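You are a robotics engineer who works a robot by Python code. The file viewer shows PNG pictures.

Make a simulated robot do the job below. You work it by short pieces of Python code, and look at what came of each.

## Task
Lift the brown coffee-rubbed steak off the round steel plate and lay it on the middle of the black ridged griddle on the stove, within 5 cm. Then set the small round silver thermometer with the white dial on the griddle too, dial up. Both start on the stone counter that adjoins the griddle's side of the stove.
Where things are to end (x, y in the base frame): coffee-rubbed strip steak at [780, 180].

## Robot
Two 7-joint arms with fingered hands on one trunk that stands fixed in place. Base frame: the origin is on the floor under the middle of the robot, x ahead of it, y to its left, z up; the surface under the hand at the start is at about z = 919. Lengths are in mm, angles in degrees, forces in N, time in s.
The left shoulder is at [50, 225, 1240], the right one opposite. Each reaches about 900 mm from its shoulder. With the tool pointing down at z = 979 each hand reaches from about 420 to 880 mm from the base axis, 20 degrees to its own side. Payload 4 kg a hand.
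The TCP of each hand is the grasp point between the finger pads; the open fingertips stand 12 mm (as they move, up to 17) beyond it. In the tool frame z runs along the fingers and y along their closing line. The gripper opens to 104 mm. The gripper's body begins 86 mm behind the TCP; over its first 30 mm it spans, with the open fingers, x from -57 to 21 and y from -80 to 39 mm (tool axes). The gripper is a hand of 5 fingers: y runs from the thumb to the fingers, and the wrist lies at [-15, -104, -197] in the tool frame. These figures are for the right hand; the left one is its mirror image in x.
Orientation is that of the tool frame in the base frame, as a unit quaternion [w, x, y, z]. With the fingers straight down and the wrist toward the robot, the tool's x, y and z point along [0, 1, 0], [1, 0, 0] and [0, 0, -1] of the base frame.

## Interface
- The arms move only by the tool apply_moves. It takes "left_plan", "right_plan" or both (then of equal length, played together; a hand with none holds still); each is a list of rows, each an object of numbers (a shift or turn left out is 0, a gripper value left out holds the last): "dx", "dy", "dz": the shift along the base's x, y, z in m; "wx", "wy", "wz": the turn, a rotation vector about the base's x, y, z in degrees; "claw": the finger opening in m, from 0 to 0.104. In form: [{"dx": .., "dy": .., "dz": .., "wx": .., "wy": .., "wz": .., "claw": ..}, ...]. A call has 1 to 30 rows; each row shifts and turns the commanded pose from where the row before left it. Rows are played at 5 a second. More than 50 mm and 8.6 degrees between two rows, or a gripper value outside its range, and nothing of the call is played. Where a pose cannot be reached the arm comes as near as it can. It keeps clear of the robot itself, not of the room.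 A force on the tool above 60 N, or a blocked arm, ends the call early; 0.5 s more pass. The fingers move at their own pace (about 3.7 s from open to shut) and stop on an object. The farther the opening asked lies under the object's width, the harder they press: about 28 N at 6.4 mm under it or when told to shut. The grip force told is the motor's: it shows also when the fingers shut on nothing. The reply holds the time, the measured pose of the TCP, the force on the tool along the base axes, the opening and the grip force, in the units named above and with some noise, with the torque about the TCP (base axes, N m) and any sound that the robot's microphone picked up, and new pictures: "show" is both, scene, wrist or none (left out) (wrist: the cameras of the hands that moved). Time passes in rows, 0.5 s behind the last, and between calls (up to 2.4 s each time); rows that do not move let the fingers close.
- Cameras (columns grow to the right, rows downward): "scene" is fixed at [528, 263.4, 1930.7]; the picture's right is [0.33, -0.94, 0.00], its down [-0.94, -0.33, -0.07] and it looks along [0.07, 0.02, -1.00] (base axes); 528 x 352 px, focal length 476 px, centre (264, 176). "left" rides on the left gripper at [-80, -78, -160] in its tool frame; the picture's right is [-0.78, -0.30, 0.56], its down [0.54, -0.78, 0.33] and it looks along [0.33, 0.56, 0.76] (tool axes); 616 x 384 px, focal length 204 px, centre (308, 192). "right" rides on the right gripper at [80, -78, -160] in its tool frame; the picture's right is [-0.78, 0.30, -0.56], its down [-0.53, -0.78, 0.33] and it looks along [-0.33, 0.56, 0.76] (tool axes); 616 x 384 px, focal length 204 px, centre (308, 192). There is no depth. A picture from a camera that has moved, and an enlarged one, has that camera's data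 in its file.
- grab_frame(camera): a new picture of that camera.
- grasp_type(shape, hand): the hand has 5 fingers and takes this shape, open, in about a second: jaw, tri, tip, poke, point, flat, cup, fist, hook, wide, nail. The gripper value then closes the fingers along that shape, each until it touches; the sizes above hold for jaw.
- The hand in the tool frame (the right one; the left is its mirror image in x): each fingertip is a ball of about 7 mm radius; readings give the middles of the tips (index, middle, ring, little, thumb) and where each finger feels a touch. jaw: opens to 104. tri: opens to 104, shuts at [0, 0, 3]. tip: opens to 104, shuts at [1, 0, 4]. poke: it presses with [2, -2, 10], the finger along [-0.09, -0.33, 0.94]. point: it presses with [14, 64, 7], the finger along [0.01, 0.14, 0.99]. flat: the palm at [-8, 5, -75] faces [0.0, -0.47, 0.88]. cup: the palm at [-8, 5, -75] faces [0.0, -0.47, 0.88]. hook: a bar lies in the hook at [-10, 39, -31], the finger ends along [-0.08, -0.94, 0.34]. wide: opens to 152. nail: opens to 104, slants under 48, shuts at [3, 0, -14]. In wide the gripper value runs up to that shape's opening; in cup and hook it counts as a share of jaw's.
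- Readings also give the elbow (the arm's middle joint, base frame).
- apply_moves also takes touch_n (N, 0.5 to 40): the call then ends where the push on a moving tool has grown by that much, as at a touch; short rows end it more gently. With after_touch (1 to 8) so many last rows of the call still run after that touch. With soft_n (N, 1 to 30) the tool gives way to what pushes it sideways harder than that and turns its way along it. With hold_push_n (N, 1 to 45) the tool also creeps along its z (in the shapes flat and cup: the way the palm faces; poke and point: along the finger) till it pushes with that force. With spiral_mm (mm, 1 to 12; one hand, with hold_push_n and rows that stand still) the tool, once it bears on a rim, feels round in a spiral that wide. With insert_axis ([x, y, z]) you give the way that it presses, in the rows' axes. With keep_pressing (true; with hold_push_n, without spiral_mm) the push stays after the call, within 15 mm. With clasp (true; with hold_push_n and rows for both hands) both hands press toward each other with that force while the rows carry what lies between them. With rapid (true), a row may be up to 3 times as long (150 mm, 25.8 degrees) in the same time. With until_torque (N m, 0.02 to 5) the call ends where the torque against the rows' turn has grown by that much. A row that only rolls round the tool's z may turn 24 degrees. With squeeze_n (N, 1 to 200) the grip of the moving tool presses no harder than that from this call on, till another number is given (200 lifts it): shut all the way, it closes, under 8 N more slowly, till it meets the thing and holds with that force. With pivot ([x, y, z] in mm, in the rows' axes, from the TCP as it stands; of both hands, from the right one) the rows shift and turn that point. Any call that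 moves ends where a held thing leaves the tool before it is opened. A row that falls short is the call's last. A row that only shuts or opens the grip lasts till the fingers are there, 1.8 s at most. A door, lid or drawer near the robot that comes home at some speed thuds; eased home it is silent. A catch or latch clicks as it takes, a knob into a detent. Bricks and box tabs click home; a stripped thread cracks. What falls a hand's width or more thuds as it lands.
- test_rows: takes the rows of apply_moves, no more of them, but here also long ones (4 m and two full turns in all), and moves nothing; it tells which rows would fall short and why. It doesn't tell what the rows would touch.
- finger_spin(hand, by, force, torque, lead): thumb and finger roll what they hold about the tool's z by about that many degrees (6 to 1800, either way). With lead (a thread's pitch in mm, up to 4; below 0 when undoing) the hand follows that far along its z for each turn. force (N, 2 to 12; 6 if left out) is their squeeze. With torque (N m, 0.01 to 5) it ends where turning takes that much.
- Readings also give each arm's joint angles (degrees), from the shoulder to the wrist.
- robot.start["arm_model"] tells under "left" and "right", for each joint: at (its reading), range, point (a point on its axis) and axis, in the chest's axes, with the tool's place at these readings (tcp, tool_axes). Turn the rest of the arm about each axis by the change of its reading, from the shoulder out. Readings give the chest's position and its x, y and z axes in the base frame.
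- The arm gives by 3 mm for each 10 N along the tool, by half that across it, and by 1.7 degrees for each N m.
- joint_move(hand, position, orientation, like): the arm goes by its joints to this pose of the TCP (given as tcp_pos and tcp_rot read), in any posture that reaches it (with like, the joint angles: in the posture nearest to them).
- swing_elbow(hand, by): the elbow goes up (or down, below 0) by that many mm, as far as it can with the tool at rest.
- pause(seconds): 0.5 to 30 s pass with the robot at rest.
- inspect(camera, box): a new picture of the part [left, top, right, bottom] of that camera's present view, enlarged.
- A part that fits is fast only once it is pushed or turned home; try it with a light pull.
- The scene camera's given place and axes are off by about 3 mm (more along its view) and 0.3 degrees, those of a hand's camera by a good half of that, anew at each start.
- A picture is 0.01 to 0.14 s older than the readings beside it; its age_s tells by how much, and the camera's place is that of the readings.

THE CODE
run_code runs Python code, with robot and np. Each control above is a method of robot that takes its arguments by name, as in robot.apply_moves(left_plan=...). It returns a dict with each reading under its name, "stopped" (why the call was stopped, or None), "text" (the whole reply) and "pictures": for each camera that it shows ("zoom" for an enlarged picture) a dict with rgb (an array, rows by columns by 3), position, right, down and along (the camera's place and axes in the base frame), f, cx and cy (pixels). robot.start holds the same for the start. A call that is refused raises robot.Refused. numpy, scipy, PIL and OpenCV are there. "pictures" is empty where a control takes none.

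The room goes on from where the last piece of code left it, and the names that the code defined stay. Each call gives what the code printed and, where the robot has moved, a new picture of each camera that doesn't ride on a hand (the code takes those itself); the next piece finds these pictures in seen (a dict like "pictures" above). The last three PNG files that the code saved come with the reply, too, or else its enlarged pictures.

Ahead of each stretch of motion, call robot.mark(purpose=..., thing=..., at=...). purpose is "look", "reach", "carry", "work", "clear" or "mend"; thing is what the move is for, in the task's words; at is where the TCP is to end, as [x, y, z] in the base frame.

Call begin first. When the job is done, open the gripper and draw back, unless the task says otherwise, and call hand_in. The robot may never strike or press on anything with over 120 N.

Request:
begin()

```text
The code runs in /workdir/runs/start0.
time: 0.0
left_tcp_pos: [362.0, 528.3, 1100.5]
left_tcp_rot: [0.0, 0.436, 0.9, 0.0]
left_contact_force: [1.2, -0.6, 1.0]
left_torque: [0.01, -0.02, 0.01]
left_width: 103.6
left_grip_force: 0.1
left_shape: jaw
left_fingertips: [[-6.1, 57.9, 3.2], [12.1, 58.0, 4.3], [28.2, 59.8, -0.9], [43.3, 56.7, -18.2], [0.3, -58.8, 2.2]]
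left_joint angles: [-37.2, 68.1, 61.6, 127.4, 58.0, -95.5, 49.1]
left_elbow: [-12.9, 555.4, 1143.5]
right_tcp_pos: [570.3, -1.2, 1158.5]
right_tcp_rot: [-0.001, 0.436, 0.9, 0.0]
right_contact_force: [-0.2, 0.1, 0.3]
right_torque: [0.01, -0.02, 0.01]
right_width: 103.8
right_grip_force: 0.1
right_shape: jaw
right_fingertips: [[6.3, 58.6, 3.1], [-11.3, 59.7, 3.9], [-28.3, 58.7, 0.6], [-43.2, 57.7, -18.7], [-0.6, -59.7, 2.3]]
right_joint angles: [76.8, 19.6, -52.4, 95.7, 61.2, -90.5, 24.9]
right_elbow: [379.1, -328.8, 1175.1]
chest position: [-0.8, 0.1, 1240.7]
chest axes: [[1.0, 0.0, 0.0], [0.0, 1.0, 0.0], [0.0, 0.0, 1.0]]
at 0 s; pictures: scene
```

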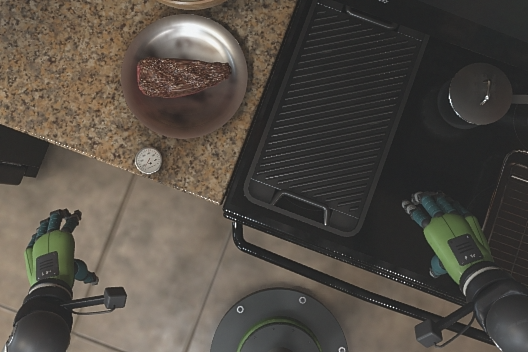

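```python
from PIL import Image
import json
s=robot.start
print(s.keys())
print(s['arm_model'])
p=s['pictures']['scene']
print({k:v for k,v in p.items() if k!='rgb'})
def save(p,name,scale=1):
    im=Image.fromarray(np.asarray(p['rgb']).astype('uint8'))
    if scale!=1: im=im.resize((int(im.width*scale),int(im.height*scale)),Image.LANCZOS)
    im.save(name)
save(p,'scene.png',2.5)
z1=robot.inspect(camera='scene',box=[110,5,260,145])
z2=robot.inspect(camera='scene',box=[118,130,188,190])
for z in(z1,z2):
    print(z['text'], {k:v for k,v in z['pictures']['zoom'].items() if k!='rgb'}, z['pictures']['zoom']['rgb'].shape)
save(z1['pictures']['zoom'],'z1.png');save(z2['pictures']['zoom'],'z2.png')
```

```text
dict_keys(['stopped', 'text', 'time', 'left_tcp_pos', 'left_tcp_rot', 'left_contact_force', 'left_torque', 'left_width', 'left_grip_force', 'left_shape', 'left_fingertips', 'left_joint angles', 'left_elbow', 'right_tcp_pos', 'right_tcp_rot', 'right_contact_force', 'right_torque', 'right_width', 'right_grip_force', 'right_shape', 'right_fingertips', 'right_joint angles', 'right_elbow', 'chest position', 'chest axes', 'pictures', 'arm_model'])
{'left': {'at': [-37.17, 68.1, 61.56, 127.43, 58.02, -95.45, 49.07], 'range': [[-66.0, 170.0], [-23.0, 147.0], [-147.0, 147.0], [2.0, 144.0], [-164.0, 164.0], [-115.0, 115.0], [-172.0, 172.0]], 'point': [[50.0, 155.0, 0.0], [50.0, 225.0, 0.0], [26.3, 322.4, -31.2], [-11.4, 556.3, -96.8], [83.2, 543.0, -47.7], [269.4, 474.9, 57.5], [295.4, 495.4, 13.5]], 'axis': [[0.0, -1.0, 0.0], [0.7969, 0.0, -0.6041], [0.2254, -0.9278, 0.2973], [0.4337, -0.1777, -0.8834], [-0.8298, 0.3034, -0.4684], [-0.0682, -0.8882, -0.4544], [-0.4726, -0.3724, 0.7987]], 'slides': [False, False, False, False, False, False, False], 'tcp': [360.7, 527.7, -139.8],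 'tool_axes': [[-0.6191, 0.7853, -0.0002], [0.7853, 0.6191, -0.0002], [0.0, -0.0003, -1.0]]}, 'right': {'at': [76.81, 19.56, -52.36, 95.74, 61.21, -90.51, 24.91], 'range': [[-66.0, 170.0], [-23.0, 147.0], [-147.0, 147.0], [2.0, 144.0], [-164.0, 164.0], [-115.0, 115.0], [-172.0, 172.0]], 'point': [[50.0, -155.0, 0.0], [50.0, -225.0, 0.0], [146.3, -260.2, -22.6], [379.1, -327.3, -64.6], [430.2, -250.5, -9.4], [498.3, -76.4, 114.7], [524.3, -55.9, 70.7]], 'axis': [[0.0, -1.0, 0.0], [-0.2282, 0.0, -0.9736], [0.9174, -0.3348, -0.2151], [-0.0183, -0.5755, 0.8176], [0.3037, 0.7759, 0.5529], [0.826, -0.5037, 0.2531], [0.4721, 0.3729, -0.7988]], 'slides': [False, False, False, False, False, False, False], 'tcp': [570.9, 0.1, -82.6], 'tool_axes': [[-0.6194, 0.785, 0.0003], [0.785, 0.6194, -0.0002], [-0.0004, 0.0001, -1.0]]}}
{'position': array([ 528. ,  263.4, 1930.7]), 'right': array([ 0.3338, -0.9426,  0.    ]), 'down': array([-0.9403, -0.333 , -0.0708]), 'along': array([ 0.0668,  0.0236, -0.9975]), 'f': 476.2, 'cx': 264.0, 'cy': 176.0, 'age_s': 0.115}
2.51 times; it has an f, cx and cy of its own {'position': array([ 528. ,  263.4, 1930.7]), 'right': array([ 0.3338, -0.9426,  0.    ]), 'down': array([-0.9403, -0.333 , -0.0708]), 'along': array([ 0.0668,  0.0236, -0.9975]), 'f': 1197.3, 'cx': 462.6, 'cy': 429.9, 'age_s': 0.115} (352, 528, 3)
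5.87 times; it has an f, cx and cy of its own {'position': array([ 528. ,  263.4, 1930.7]), 'right': array([ 0.3338, -0.9426,  0.    ]), 'down': array([-0.9403, -0.333 , -0.0708]), 'along': array([ 0.0668,  0.0236, -0.9975]), 'f': 2793.6, 'cx': 915.2, 'cy': 269.9, 'age_s': 0.115} (352, 528, 3)
at 0 s; pictures: scene.png, z1.png, z2.png
```

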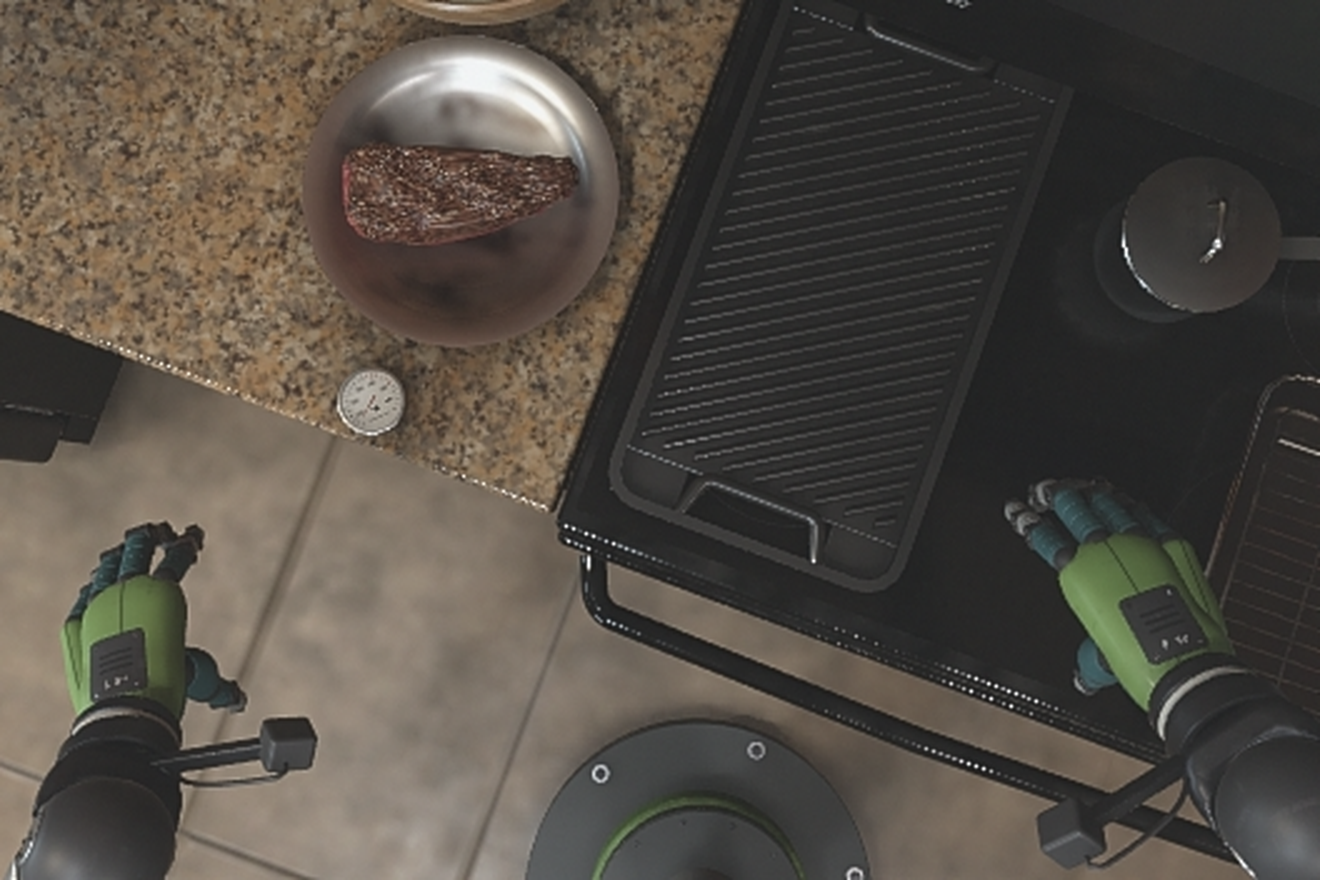

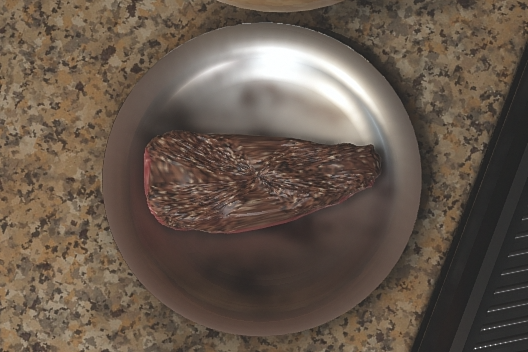

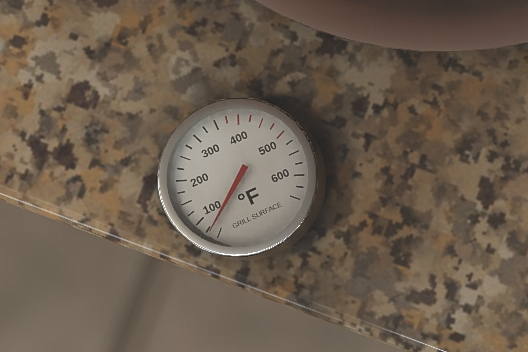

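```python
L0=robot.grab_frame(camera='left')['pictures']['left']
R0=robot.grab_frame(camera='right')['pictures']['right']
S0=robot.grab_frame(camera='scene')['pictures']['scene']
for p in (L0,R0): print({k:v for k,v in p.items() if k!='rgb'})
save(L0,'L0.png',2);save(R0,'R0.png',2)
def ray(p,u,v):
    d=np.array(p['along'])+np.array(p['right'])*(u-p['cx'])/p['f']+np.array(p['down'])*(v-p['cy'])/p['f']
    return np.array(p['position'],float),d/np.linalg.norm(d)
def atz(p,u,v,z):
    o,d=ray(p,u,v); return o+d*(z-o[2])/d[2]
def proj(p,X):
    X=np.array(X,float)-p['position']; a=X@p['along']
    return np.array([p['cx']+p['f']*(X@p['right'])/a,p['cy']+p['f']*(X@p['down'])/a]).T
def tri(*obs):
    A=np.zeros((3,3));b=np.zeros(3);rs=[]
    for p,u,v in obs:
        o,d=ray(p,u,v);M=np.eye(3)-np.outer(d,d);A+=M;b+=M@o;rs.append((o,M))
    X=np.linalg.solve(A,b)
    return X,[round(float(np.linalg.norm(M@(X-o))),1) for o,M in rs]
np.set_printoptions(precision=1,suppress=True)
Z1=z1['pictures']['zoom'];Z2=z2['pictures']['zoom']
for n,(u,v) in dict(a=(146,150),b=(170,131),c=(165,228),d=(215,233),e=(260,137),f=(265,226),g=(374,145),h=(380,178),i=(320,143),j=(320,207),pl=(103,180),pr=(422,180),pt=(262,23),pb=(262,335)).items(): print(n,atz(Z1,u,v,945))
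print('thermo',atz(Z2,238,177,940),atz(Z2,158,177,940),atz(Z2,317,177,940))
for u,v in [(790,0),(1075,90),(610,480),(890,595),(628,448),(897,547),(793,8),(1056,102)]: print(atz(S0,u/2.5,v/2.5,940))
```

```text
{'position': array([ 350.2,  415.6, 1260.4]), 'right': array([ 0.2482, -0.7932, -0.5561]), 'down': array([-0.9407, -0.0605, -0.3337]), 'along': array([ 0.2311,  0.606 , -0.7612]), 'f': 204.5, 'cx': 308.0, 'cy': 192.0, 'age_s': 0.023}
{'position': array([ 460.2,   14.4, 1317.9]), 'right': array([ 0.7137, -0.425 ,  0.5569]), 'down': array([-0.2785, -0.9016, -0.3311]), 'along': array([ 0.6428,  0.0811, -0.7618]), 'f': 204.5, 'cx': 308.0, 'cy': 192.0, 'age_s': 0.04}
a [727.3 615.8 945. ]
b [749.3 602.5 945. ]
c [670.4 577.5 945. ]
d [680.4 536.6 945. ]
e [769.7 529.5 945. ]
f [699.9 499.3 945. ]
g [795.2 436.9 945. ]
h [770.4 422.6 945. ]
i [781.7 480.2 945. ]
j [730.4 461.5 945. ]
pl [691.3 640.7 945. ]
pr [780.5 388.8 945. ]
pt [862.6 561.8 945. ]
pb [612.9 470.  945. ]
thermo [545.1 525.4 940. ] [535.6 552.3 940. ] [554.5 498.9 940. ]
[987.8 308.  940. ]
[994.2  53.3 940. ]
[549.  314.9 940. ]
[536.7  64.7 940. ]
[579.1 309.8 940. ]
[576.1  72.  940. ]
[982.  303.3 940. ]
[978.9  65.3 940. ]
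at 0 s; pictures: L0.png, R0.png
```

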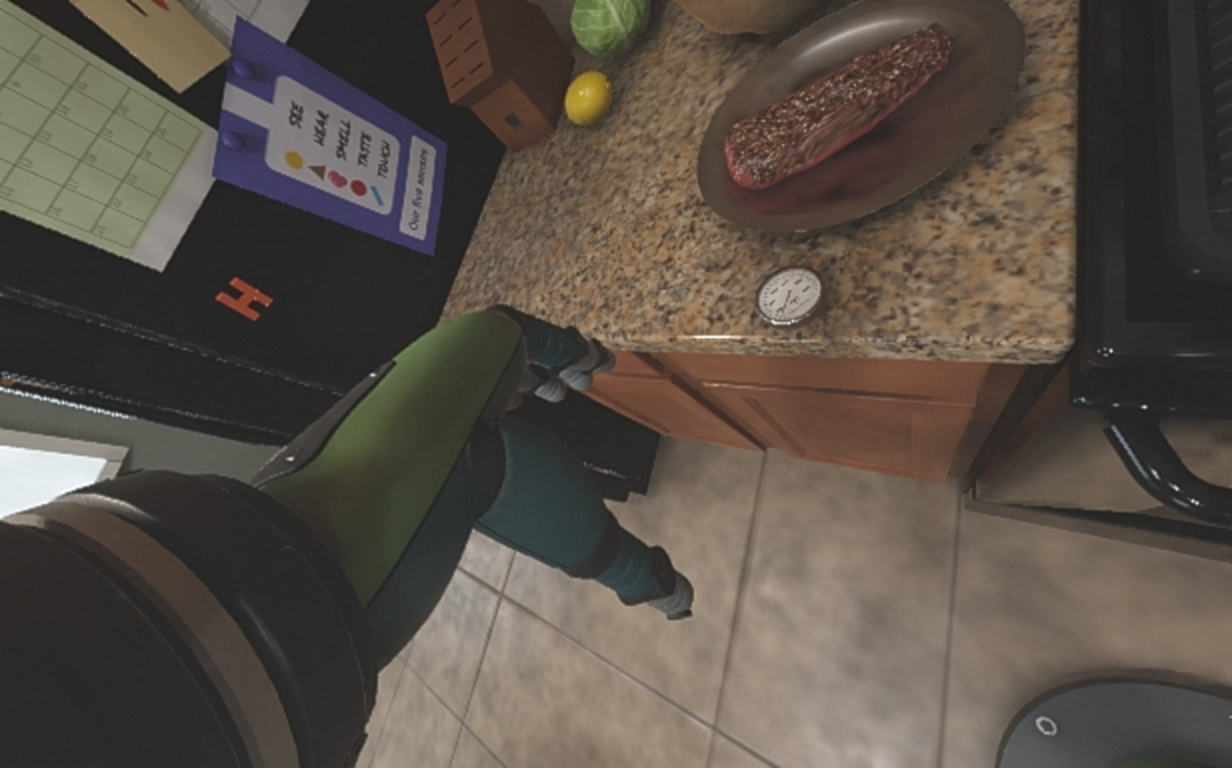

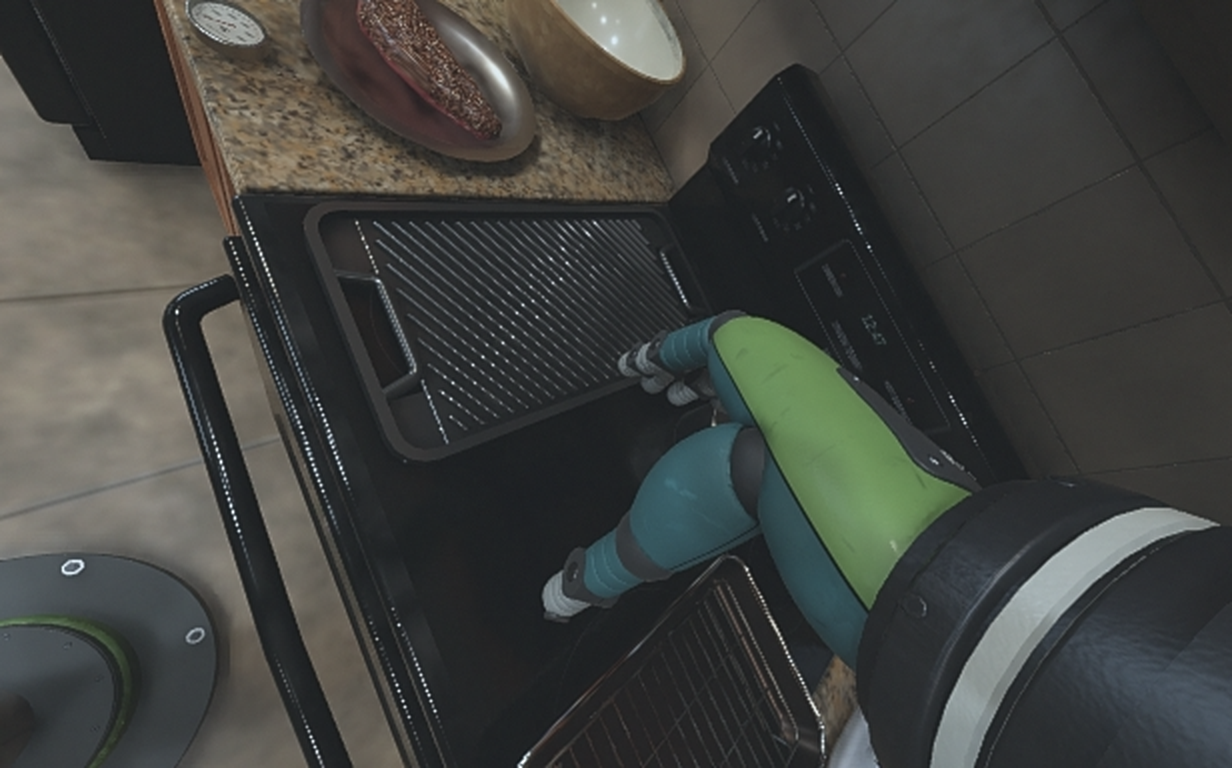

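```python
ZL1=robot.inspect(camera='left',box=[340,0,520,120])['pictures']['zoom']
ZL2=robot.inspect(camera='left',box=[355,120,455,184])['pictures']['zoom']
ZR1=robot.inspect(camera='right',box=[80,0,280,110])['pictures']['zoom']
save(ZL1,'a.png',2);save(ZL2,'b.png',2);save(ZR1,'c.png',2)
```

```text
at 0 s; pictures: a.png, b.png, c.png
```

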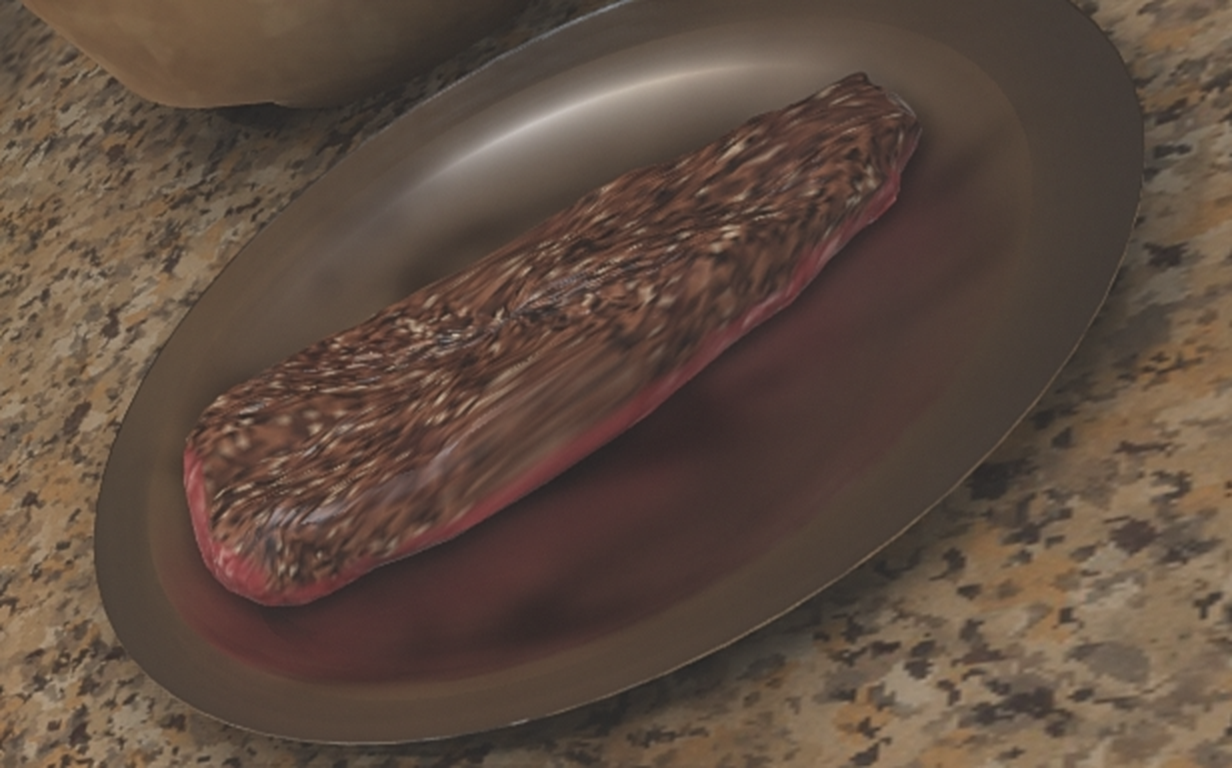

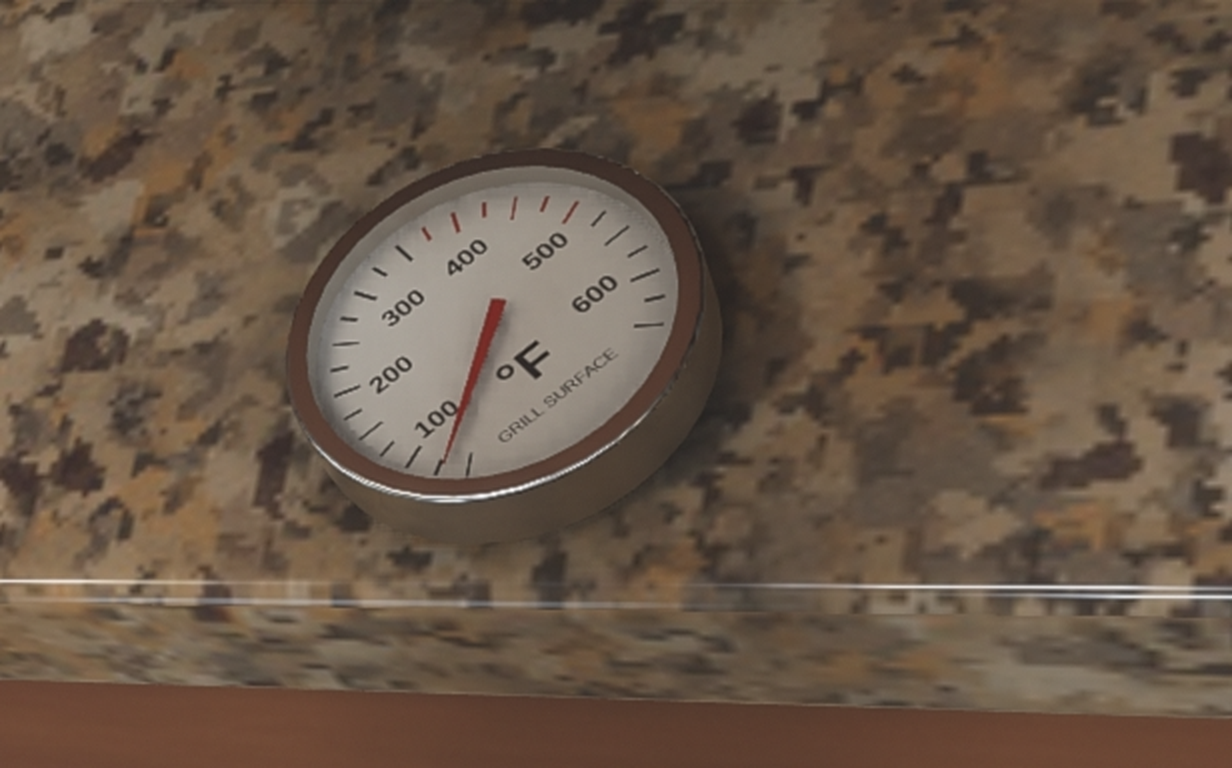

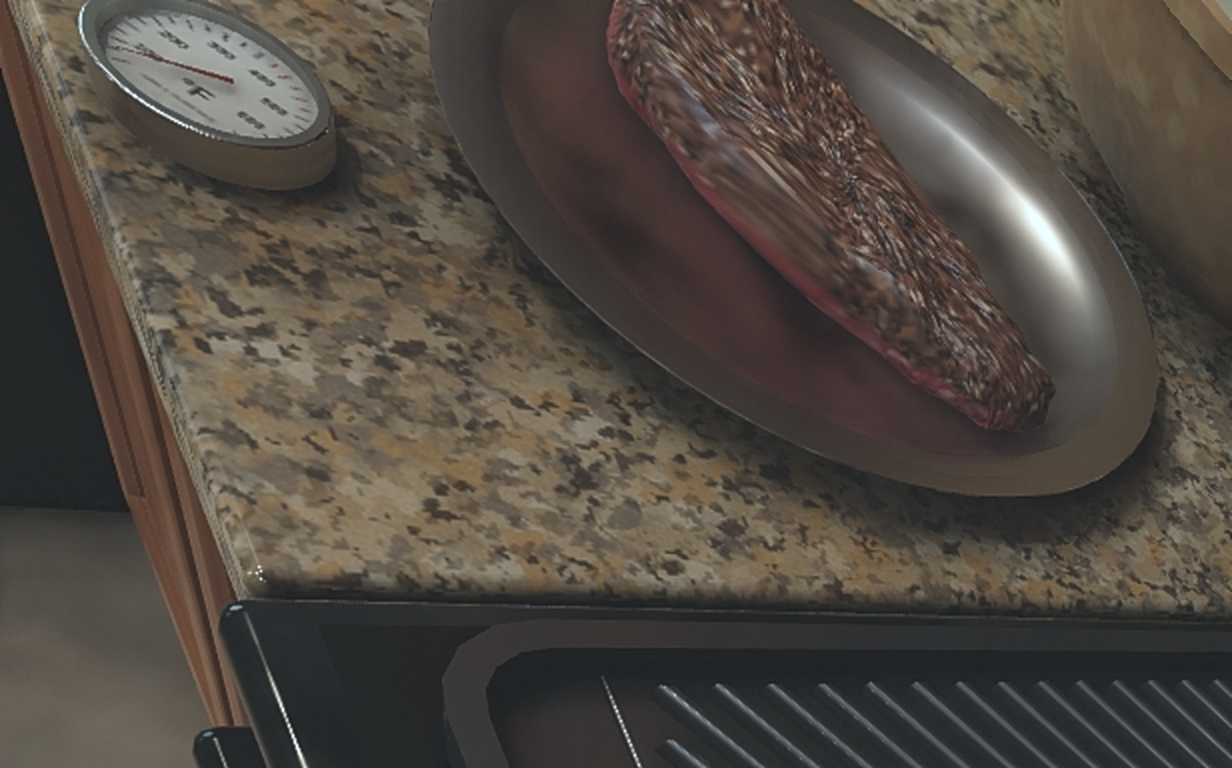

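```python
from scipy.optimize import least_squares
import cv2
print('needle tail',tri((Z2,245,166),(ZL2,249,149.5),(ZR1,116.5,40)), tri((Z2,245,166),(ZL2,249,149.5)))
print('F',tri((Z2,250,196),(ZL2,266,180),(ZR1,100,46)))
def fitc(obs,x0):
    def f(x):
        return [np.linalg.norm(atz(p,u,v,x[2])[:2]-x[:2])-x[3] for p,pts in obs for u,v in pts]
    r=least_squares(f,x0);return r.x,np.array(r.fun)
h=lambda l:[(u/2,v/2) for u,v in l]
print('plate',fitc([(Z1,[(103,180),(422,180),(262,23),(262,335)]),(ZL1,h([(95,560),(380,743),(750,634),(1070,352),(1142,130),(600,8),(300,195),(160,355),(180,697)])),(ZR1,h([(430,40),(520,235),(700,390),(1000,496),(1158,370),(1050,160)]))],[735,515,945,133]))
print('thermo',fitc([(Z2,[(158,177),(317,177),(238,98),(238,256)]),(ZL2,h([(287,365),(450,503),(708,290),(540,149),(380,203),(620,435)])),(ZR1,h([(78,15),(270,150),(334,112),(150,105),(260,28)]))],[545,525,940,28]))
def ortho(p,x0,x1,y0,y1,z,res=1.0):
    xs=np.arange(x1,x0,-res);ys=np.arange(y1,y0,-res)
    Y,X=np.meshgrid(ys,xs);P=np.stack([X.ravel(),Y.ravel(),np.full(X.size,z)],1)
    uv=proj(p,P).astype('float32')-0.5
    return cv2.remap(np.asarray(p['rgb']).astype('uint8'),uv[:,0].reshape(X.shape),uv[:,1].reshape(X.shape),cv2.INTER_LINEAR)
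def sweep(p,q,box,zs,m=8):
    out=[]
    for z in zs:
        a=cv2.cvtColor(ortho(p,*box,z,.5),cv2.COLOR_RGB2GRAY).astype('float32');b=cv2.cvtColor(ortho(q,box[0]-m,box[1]+m,box[2]-m,box[3]+m,z,.5),cv2.COLOR_RGB2GRAY).astype('float32')
        a=cv2.GaussianBlur(a,(0,0),1.5)-cv2.GaussianBlur(a,(0,0),10);b=cv2.GaussianBlur(b,(0,0),1.5)-cv2.GaussianBlur(b,(0,0),10)
        r=cv2.matchTemplate(b,a,cv2.TM_CCOEFF_NORMED);_,mx,_,l=cv2.minMaxLoc(r)
        out.append((z,round(mx,2),m-l[1]/2,m-l[0]/2))
    return out
print('counter',sweep(Z2,ZL2,(535,590,450,490),range(905,930,4)))
print('counter R',sweep(Z2,ZR1,(535,590,450,490),range(905,930,4)))
print('steak',sweep(Z1,ZL1,(725,765,490,560),range(930,965,4)))
print('steak R',sweep(Z1,ZR1,(725,765,490,560),range(930,965,4)))
```

```text
needle tail (array([551. , 523.5, 922. ]), [5.6, 5.0, 2.2]) (array([550.2, 522.4, 928.1]), [5.0, 5.0])
F (array([541.5, 518.1, 920. ]), [6.0, 5.3, 2.2])
plate (array([740.7, 511.1, 932.2, 135.6]), array([ 7. , -7.5,  1.9, -3.3, -2.2, -2.3,  0.3,  1.5,  3.1,  5.4,  1.4,
       -0.7, -3.7,  0.7,  2.5,  2.4,  1.3, -1.6, -6.1]))
thermo (array([546.5, 524. , 922.3,  29.4]), array([ 5.7, -6.8,  1.1, -1. , -4.3, -2.4,  4.7,  3.5,  0.2,  0.7,  1.4,
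        0.8, -1.2,  0.5, -2.8]))
counter [(905, 0.23, 5.5, -8.0), (909, 0.29, 3.0, -8.0), (913, 0.36, 0.5, -8.0), (917, 0.44, -2.0, -8.0), (921, 0.52, -4.0, -8.0), (925, 0.59, -6.5, -8.0), (929, 0.62, -8.0, -8.0)]
counter R [(905, 0.98, 0.0, -6.0), (909, 0.73, -1.0, -8.0), (913, 0.21, -4.0, 7.5), (917, 0.19, -5.0, 3.5), (921, 0.28, 4.5, 8.0), (925, 0.28, 4.0, 5.0), (929, 0.26, 3.0, 1.0)]
steak [(930, 0.1, 3.5, 7.5), (934, 0.1, -0.5, 7.0), (938, 0.13, 6.5, 8.0), (942, 0.3, 8.0, -8.0), (946, 0.26, 4.0, -8.0), (950, 0.21, -0.5, -8.0), (954, 0.16, -4.5, -8.0), (958, 0.12, 5.0, 2.5), (962, 0.12, 0.0, 3.0)]
steak R [(930, 0.49, 7.0, 6.5), (934, 0.48, 4.5, 2.0), (938, 0.48, 2.5, -2.5), (942, 0.46, 0.5, -7.0), (946, 0.32, -1.0, -8.0), (950, 0.09, 0.0, 3.0), (954, 0.11, 8.0, -5.0), (958, 0.11, -3.5, 5.5), (962, 0.11, -5.5, 0.5)]
at 0 s; pictures: none, as the robot has not moved
```

```python
print('counter SL',sweep(Z2,ZL2,(535,590,450,490),range(895,930,4),24))
print('counter SR',sweep(Z2,ZR1,(535,590,450,490),range(895,930,4),24))
print('counter LR',sweep(ZL2,ZR1,(535,590,450,490),range(895,930,4),24))
print('steak SL',sweep(Z1,ZL1,(725,765,490,560),range(930,965,4),24))
print('steak LR',sweep(ZL1,ZR1,(725,765,490,560),range(930,965,4),24))
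print('LR needle',tri((ZL2,249,149.5),(ZR1,116.5,40)))
ZS3=robot.inspect(camera='scene',box=[10,195,130,295])['pictures']['zoom']
ZS4=robot.inspect(camera='scene',box=[380,180,500,290])['pictures']['zoom']
from scipy.spatial.transform import Rotation as Rot
from PIL import ImageDraw
def RQ(q): return Rot.from_quat([q[1],q[2],q[3],q[0]])
def tips(r,h): return np.array(r[h+'_tcp_pos'])+RQ(r[h+'_tcp_rot']).apply(np.array(r[h+'_fingertips']))
def draw(p,pts,name,scale=2):
    im=Image.fromarray(np.asarray(p['rgb']).astype('uint8'));im=im.resize((int(im.width*scale),int(im.height*scale)),Image.LANCZOS);d=ImageDraw.Draw(im)
    for X in pts:
        u,v=proj(p,X)*scale;d.ellipse([u-3,v-3,u+3,v+3],outline=(255,255,0))
    im.save(name)
draw(ZS3,tips(s,'left'),'a.png');draw(ZS4,tips(s,'right'),'b.png');draw(L0,tips(s,'left'),'c.png')
```

```text
counter SL [(895, 0.88, 11.0, -12.0), (899, 0.92, 8.5, -12.0), (903, 0.95, 6.5, -11.5), (907, 0.97, 4.0, -11.0), (911, 0.96, 1.5, -10.5), (915, 0.97, -0.5, -10.5), (919, 0.97, -3.0, -10.0), (923, 0.95, -5.0, -10.0), (927, 0.94, -7.5, -9.5)]
counter SR [(895, 0.96, 2.0, 3.0), (899, 0.97, 1.5, -0.5), (903, 0.98, 0.5, -4.0), (907, 0.98, -0.5, -7.5), (911, 0.97, -1.5, -11.0), (915, 0.96, -2.0, -15.0), (919, 0.96, -3.0, -18.5), (923, 0.94, -4.0, -22.0), (927, 0.63, -4.5, -24.0)]
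counter LR [(895, 0.95, -8.5, 15.0), (899, 0.95, -7.0, 11.0), (903, 0.95, -6.0, 7.0), (907, 0.95, -4.5, 3.5), (911, 0.95, -3.0, -0.5), (915, 0.95, -1.5, -4.5), (919, 0.95, 0.0, -8.5), (923, 0.96, 1.5, -12.0), (927, 0.96, 3.0, -16.0)]
steak SL [(930, 0.42, 20.5, -9.0), (934, 0.44, 16.5, -9.5), (938, 0.46, 12.0, -9.5), (942, 0.47, 8.0, -10.0), (946, 0.49, 4.0, -10.0), (950, 0.49, -0.5, -10.5), (954, 0.48, -4.5, -10.5), (958, 0.46, -9.0, -11.0), (962, 0.45, -13.0, -11.0)]
steak LR [(930, 0.64, -13.5, 15.5), (934, 0.64, -11.5, 11.5), (938, 0.63, -9.5, 7.0), (942, 0.62, -7.5, 2.5), (946, 0.64, -5.5, -1.5), (950, 0.64, -3.5, -6.0), (954, 0.64, -1.5, -10.0), (958, 0.64, 0.5, -14.0), (962, 0.6, 2.5, -18.0)]
LR needle (array([549.8, 517.3, 925.7]), [1.4, 1.4])
at 0 s; pictures: a.png, b.png, c.png
```

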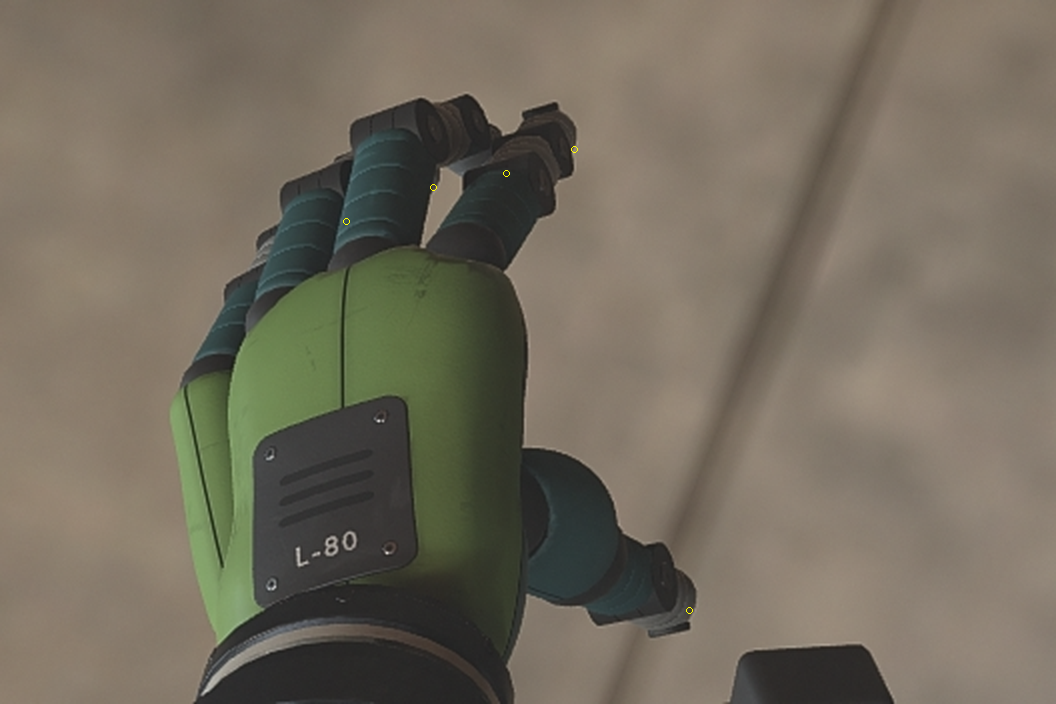

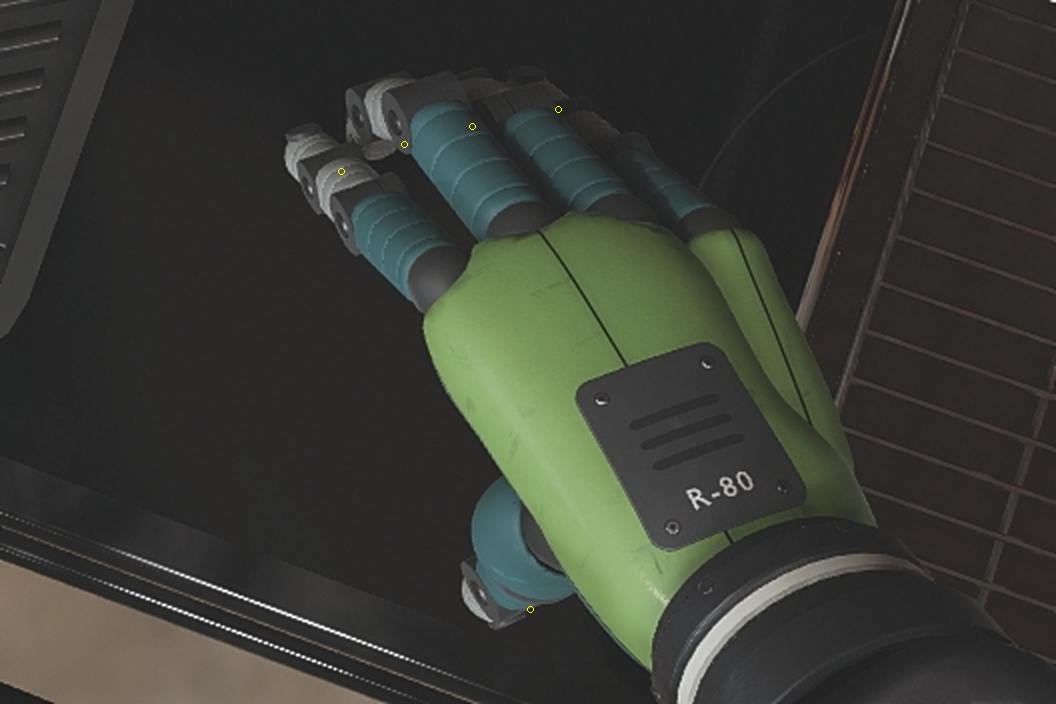

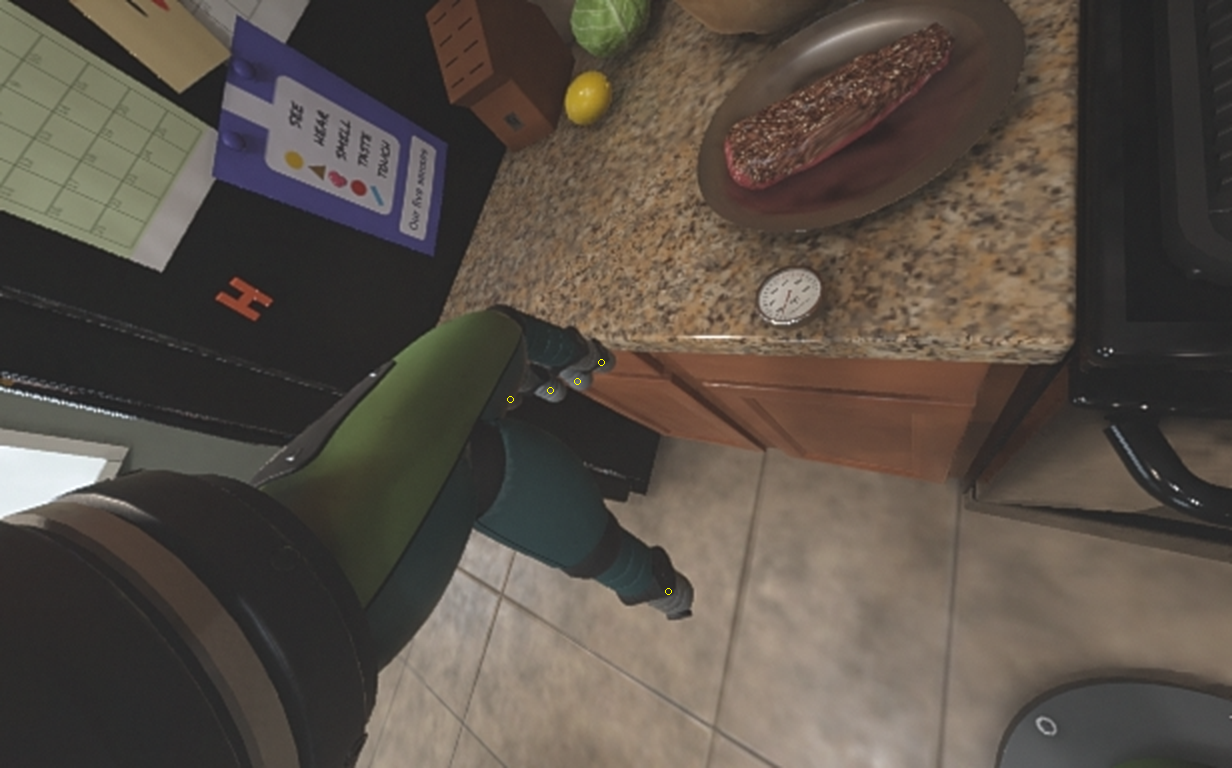

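```python
CS=robot.inspect(camera='scene',box=[0,0,300,200])['pictures']['zoom']
CL=robot.inspect(camera='left',box=[250,0,550,187])['pictures']['zoom']
CR=robot.inspect(camera='right',box=[80,0,340,162])['pictures']['zoom']
def prep(a):
    a=cv2.cvtColor(a,cv2.COLOR_RGB2GRAY).astype('float32');return cv2.GaussianBlur(a,(0,0),2)-cv2.GaussianBlur(a,(0,0),12)
def match(p,q,c,z,hw=20,m=20):
    a=prep(ortho(p,c[0]-hw,c[0]+hw,c[1]-hw,c[1]+hw,z,.5));b=prep(ortho(q,c[0]-hw-m,c[0]+hw+m,c[1]-hw-m,c[1]+hw+m,z,.5))
    r=cv2.matchTemplate(b,a,cv2.TM_CCOEFF_NORMED);_,mx,_,l=cv2.minMaxLoc(r)
    return mx,proj(q,[c[0]+m-l[1]/2,c[1]+m-l[0]/2,z])
obs=[]
for x in range(545,950,40):
    for y in range(385,860,40):
        if np.hypot(x-738,y-520)<170 or np.hypot(x-545,y-530)<60: continue
        u=proj(CS,[x,y,913])
        if not(25<u[0]<503 and 25<u[1]<327): continue
        o=[(0,CS,u)]
        for k,q in ((1,CL),(2,CR)):
            mx,uv=match(CS,q,(x,y),913)
            if mx>0.8:o.append((k,q,uv))
        if len(o)>1: obs.append(((x,y),o))
print(len(obs),[len(o) for _,o in obs])
def corr(p,c):
    R=Rot.from_rotvec(np.radians(c[3:6]));q=dict(p);q['position']=p['position']+c[:3]
    for k in('right','down','along'):q[k]=R.apply(p[k])
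    return q
def f(x):
    r=[];C=x[:18].reshape(3,6)
    for _,o in obs:
        P=np.array([atz(corr(p,C[k]),*uv,x[18])[:2] for k,p,uv in o]);r+=list(((P-P.mean(0))/0.5).ravel())
    r+=list(C[0]/[3,3,5,.3,.3,.3])+list(C[1]/[2,2,2,.2,.2,.2])+list(C[2]/[2,2,2,.2,.2,.2])
    return r
res=least_squares(f,np.r_[np.zeros(18),913]);C=res.x[:18].reshape(3,6)
with np.printoptions(precision=2):print(C,res.x[18],np.std(res.fun))
cS=lambda p:corr(p,C[0]);cL=lambda p:corr(p,C[1]);cR=lambda p:corr(p,C[2])
print('plate',fitc([(cS(Z1),[(103,180),(422,180),(262,23),(262,335)]),(cL(ZL1),h([(95,560),(380,743),(750,634),(1070,352),(1142,130),(600,8),(300,195),(160,355),(180,697)])),(cR(ZR1),h([(430,40),(520,235),(700,390),(1000,496),(1158,370),(1050,160)]))],[735,515,945,133]))
print('plate inner',fitc([(cL(ZL1),h([(147,500),(380,686),(750,580),(1028,190),(880,18),(200,640)])),(cR(ZR1),h([(499,70),(560,215),(730,350),(1000,457),(1117,340)]))],[735,515,935,113]))
print('thermo',fitc([(cS(Z2),[(158,177),(317,177),(238,98),(238,256)]),(cL(ZL2),h([(287,365),(450,503),(708,290),(540,149),(380,203),(620,435)])),(cR(ZR1),h([(78,15),(270,150),(334,112),(150,105),(260,28)]))],[545,525,940,28]))
print('steak SL',sweep(cS(Z1),cL(ZL1),(725,765,490,560),range(938,958,2),12))
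a=np.hstack([ortho(cS(Z1),590,890,360,660,940,.5),ortho(cL(ZL1),590,890,360,660,920,.5)])
Image.fromarray(a).save('a.png')
GS=robot.inspect(camera='scene',box=[235,140,385,240])['pictures']['zoom']
GR=robot.inspect(camera='right',box=[140,90,370,235])['pictures']['zoom']
save(GS,'b.png',2);save(GR,'c.png',2)
```

```text
42 [3, 3, 3, 2, 2, 2, 2, 2, 3, 3, 3, 2, 2, 2, 2, 2, 3, 2, 2, 2, 2, 2, 2, 2, 2, 2, 2, 2, 2, 2, 2, 2, 2, 2, 3, 2, 2, 3, 2, 2, 3, 2]
[[  6.85  -7.     0.01  -0.76   0.37   0.52]
 [  5.79 -15.68  -4.82   0.58   0.77   0.67]
 [ -8.84  18.79   4.82  -2.66  -1.17  -0.63]] 910.5901225611378 3.16991783000468
plate (array([737.9, 500. , 927.7, 133.5]), array([ 1.6,  1.7,  1.5,  0.2,  1.2, -0.8,  1.1,  1.2,  1.1,  0.1, -0. ,
        0.9, -1.1, -1.2,  1. , -1.7, -3.8,  2.3, -5.3]))
plate inner (array([735.9, 499.9, 930.5, 114.3]), array([-0.3, -0.5,  6.1, -0. , -1.6,  0.3, -2. ,  2.1, -6.1,  0.5,  1.8]))
thermo (array([546.2, 509. , 918.9,  28.7]), array([ 2.1, -1.7, -2.2,  2.5,  0.5, -1. ,  1. ,  1.8,  1.8, -1.3, -1.4,
        0.9,  1. , -0.6, -3.4]))
steak SL [(938, 0.5, 4.0, -1.0), (940, 0.5, 2.0, -1.0), (942, 0.5, 0.0, -1.5), (944, 0.5, -2.0, -1.5), (946, 0.5, -4.5, -2.0), (948, 0.5, -6.5, -2.0), (950, 0.5, -8.5, -2.5), (952, 0.5, -10.5, -2.5), (954, 0.47, -12.0, -3.0), (956, 0.14, -1.0, -7.5)]
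at 0 s; pictures: a.png, b.png, c.png
```

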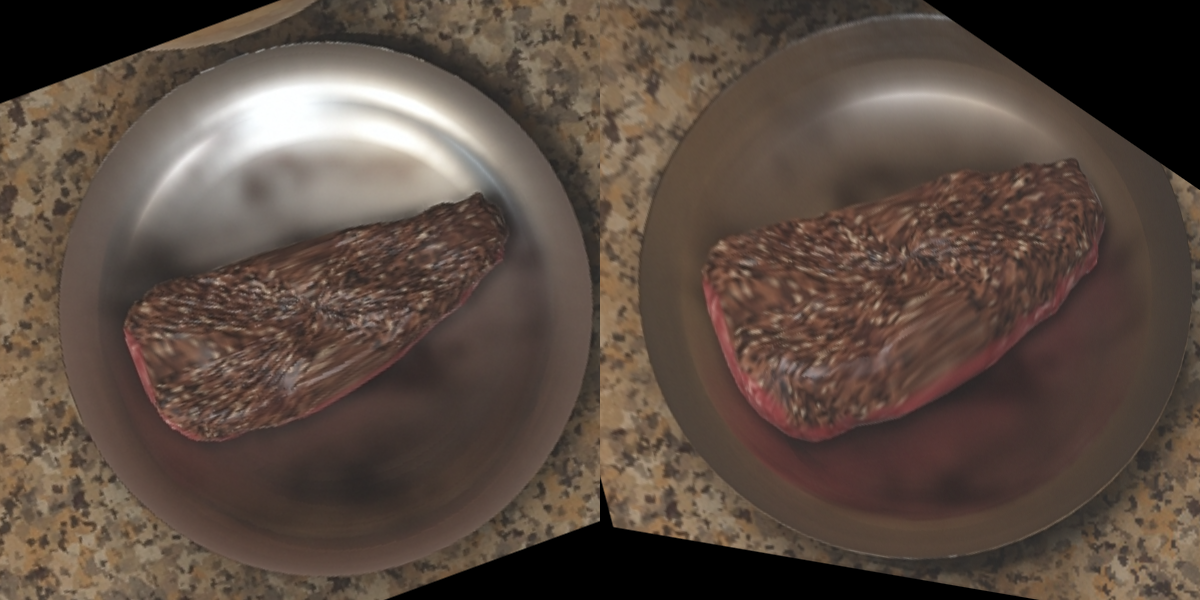

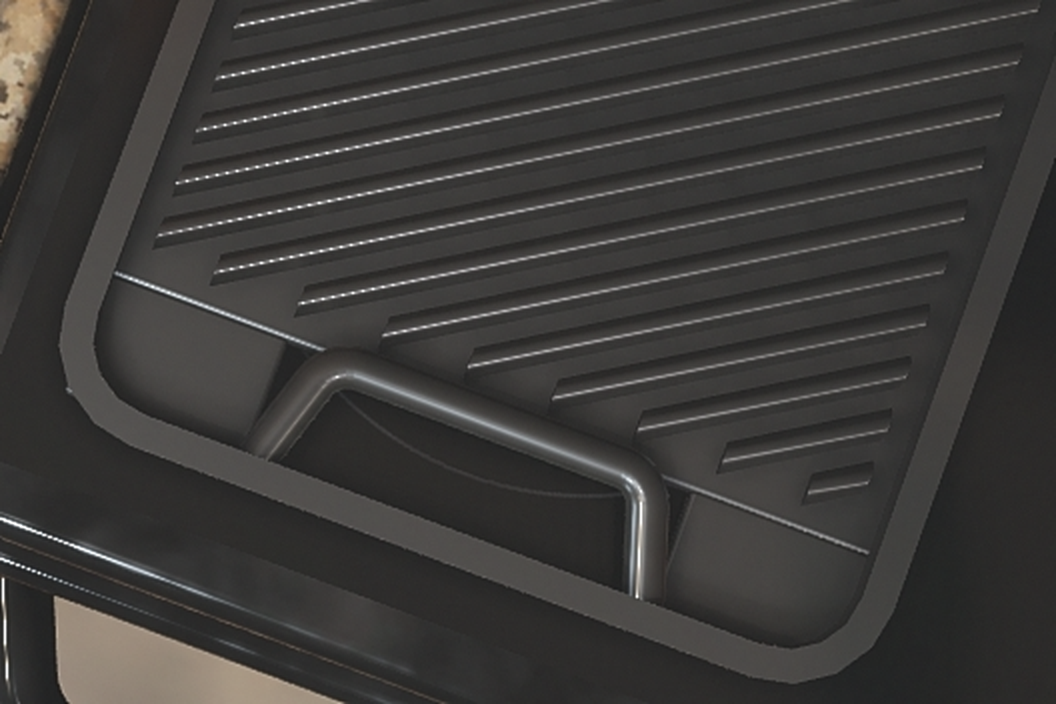

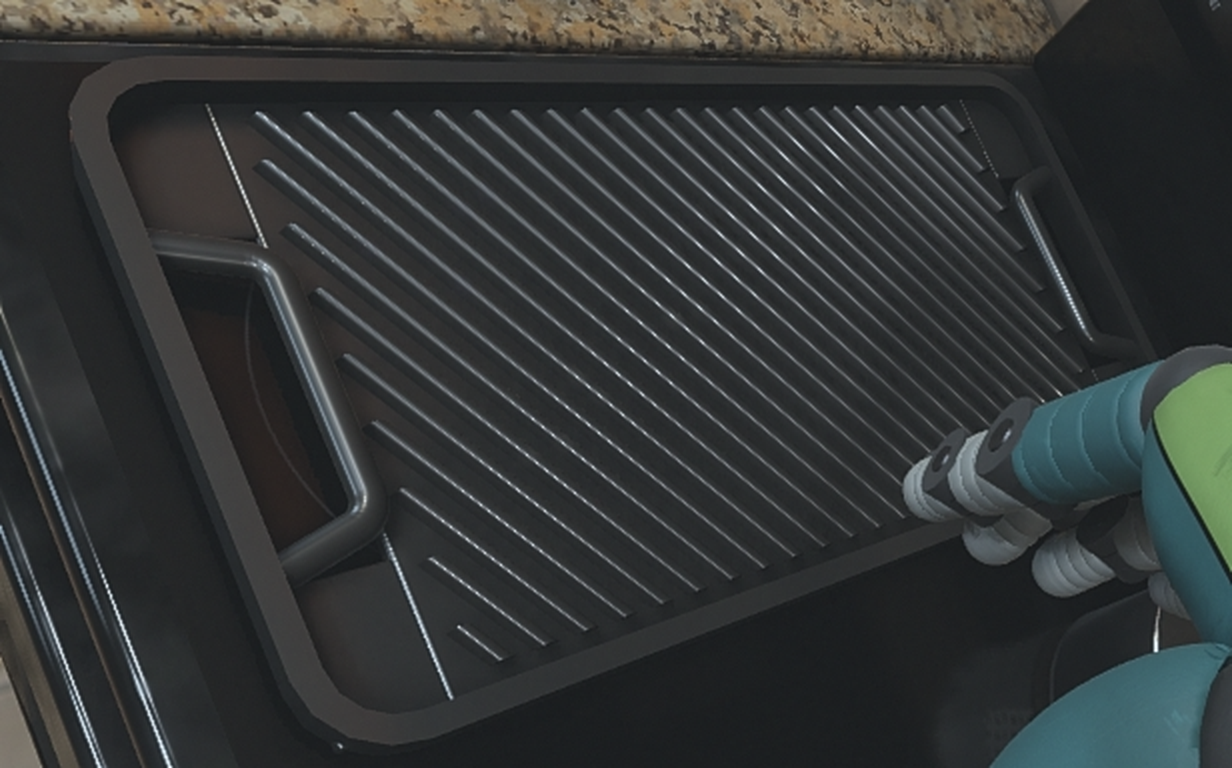

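```python
gp=[((157,238),(257,114)),((214,273),(260,161)),((299,305),(287,226)),((383,336),(315,290)),((468,368),(343,355)),((553,400),(371,423)),((638,431),(401,490)),((723,462),(430,559)),((808,493),(459,627)),((871,481),(502,659)),((889,426),(546,643))]
def f(x,obs):
    r=[];C=x[:18].reshape(3,6)
    for _,o in obs:
        P=np.array([atz(corr(p,C[k]),*uv,x[18])[:2] for k,p,uv in o]);r+=list(((P-P.mean(0))/0.5).ravel())
    for a,b in gp:
        r+=list((atz(corr(GS,C[0]),a[0]/2,a[1]/2,x[19])-atz(corr(GR,C[2]),b[0]/2,b[1]/2,x[19]))[:2]/1.0)
    r+=list(C[0]/[3,3,5,.3,.3,.3])+list(C[1]/[2,2,2,.2,.2,.2])+list(C[2]/[2,2,2,.2,.2,.2])
    return r
obs2=[]
for c,o in obs:
    oo=[o[0]]
    for k,p,uv in o[1:]:
        d=atz(p,*uv,913)[:2]-c
        ok=np.linalg.norm(d-[0,-11])<8 and 15<uv[0]<600 and 15<uv[1]<370
        if ok: oo.append((k,p,uv))
        else: print('drop',c,k,d,uv)
    if len(oo)>1: obs2.append((c,oo))
res=least_squares(f,np.r_[np.zeros(18),913,935],args=(obs2,));C=res.x[:18].reshape(3,6)
with np.printoptions(precision=2):print(C,res.x[18:],np.std(res.fun))
print('plate',fitc([(cS(Z1),[(103,180),(422,180),(262,23),(262,335)]),(cL(ZL1),h([(95,560),(380,743),(750,634),(1070,352),(1142,130),(600,8),(300,195),(160,355),(180,697)])),(cR(ZR1),h([(430,40),(520,235),(700,390),(1000,496),(1158,370),(1050,160)]))],[735,515,945,133]))
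print('plate inner',fitc([(cL(ZL1),h([(147,500),(380,686),(1028,190),(880,18),(200,640)])),(cR(ZR1),h([(499,70),(560,215),(1000,457),(1117,340)]))],[735,515,935,113]))
print('thermo',fitc([(cS(Z2),[(158,177),(317,177),(238,98),(238,256)]),(cL(ZL2),h([(287,365),(450,503),(708,290),(540,149),(380,203),(620,435)])),(cR(ZR1),h([(78,15),(270,150),(334,112),(150,105),(260,28)]))],[545,525,940,28]))
print('steak SL',sweep(cS(Z1),cL(ZL1),(725,765,490,560),range(938,958,2),12))
print('steak lower edge',[atz(cL(ZL1),u/2,v/2,917) for u,v in [(280,606),(380,566),(500,512),(640,420),(790,303),(895,203)]])
a=np.hstack([ortho(cS(Z1),590,890,360,660,935,.5),ortho(cL(ZL1),590,890,360,660,920,.5)])
Image.fromarray(a).save('a.png')
Image.fromarray(ortho(cS(S0),450,1100,-200,800,935,1)).save('b.png')
```

```text
drop (585, 625) 2 [-6.  9.] [ 90.3 -54.8]
drop (785, 705) 2 [14.5 10.5] [306.6 -37.2]
drop (825, 705) 2 [-13.   19.5] [314.2 -39.4]
drop (905, 425) 1 [19.9 -9. ] [473.5 -54.5]
[[-0.64 -2.43 -0.88 -0.39  0.02  0.01]
 [ 0.3   0.78 -0.98 -0.04  0.01  0.04]
 [-0.02  0.3   1.12  0.21 -0.04 -0.01]] [914.83 932.96] 0.24226854052313754
plate (array([737.6, 507.8, 936.3, 134.1]), array([ 0. ,  0.3,  0.1, -0.9,  0.3,  0.4,  1. , -0.3, -0.3,  1.3, -0.4,
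       -0.4, -0.4,  0.3,  0.2, -0.4, -0.5,  0.2, -0.7]))
plate inner (array([737.9, 508.7, 935.5, 115.3]), array([-0.4, -0.3, -0.8,  0.6,  0.5, -0. ,  0.4,  0.1, -0.1]))
thermo (array([544.2, 518.1, 930.4,  28.6]), array([ 0.1, -0.3, -0.1, -0.1, -0.2,  0.3,  0.5,  0. ,  0. , -0.5,  0.7,
        0.5,  0.3, -0.9, -0.5]))
steak SL [(938, 0.46, 12.0, 0.5), (940, 0.47, 10.5, 0.5), (942, 0.48, 8.0, 0.5), (944, 0.48, 6.0, 0.5), (946, 0.48, 4.0, 0.0), (948, 0.48, 2.0, 0.0), (950, 0.48, 0.0, 0.0), (952, 0.48, -2.5, -0.5), (954, 0.49, -4.5, -0.5), (956, 0.49, -6.5, -1.0)]
steak lower edge [array([680.3, 574.3, 917. ]), array([687.2, 543.7, 917. ]), array([697.2, 510.3, 917. ]), array([718.7, 475.8, 917. ]), array([746.7, 442.2, 917. ]), array([771.8, 420.4, 917. ])]
at 0 s; pictures: a.png, b.png
```

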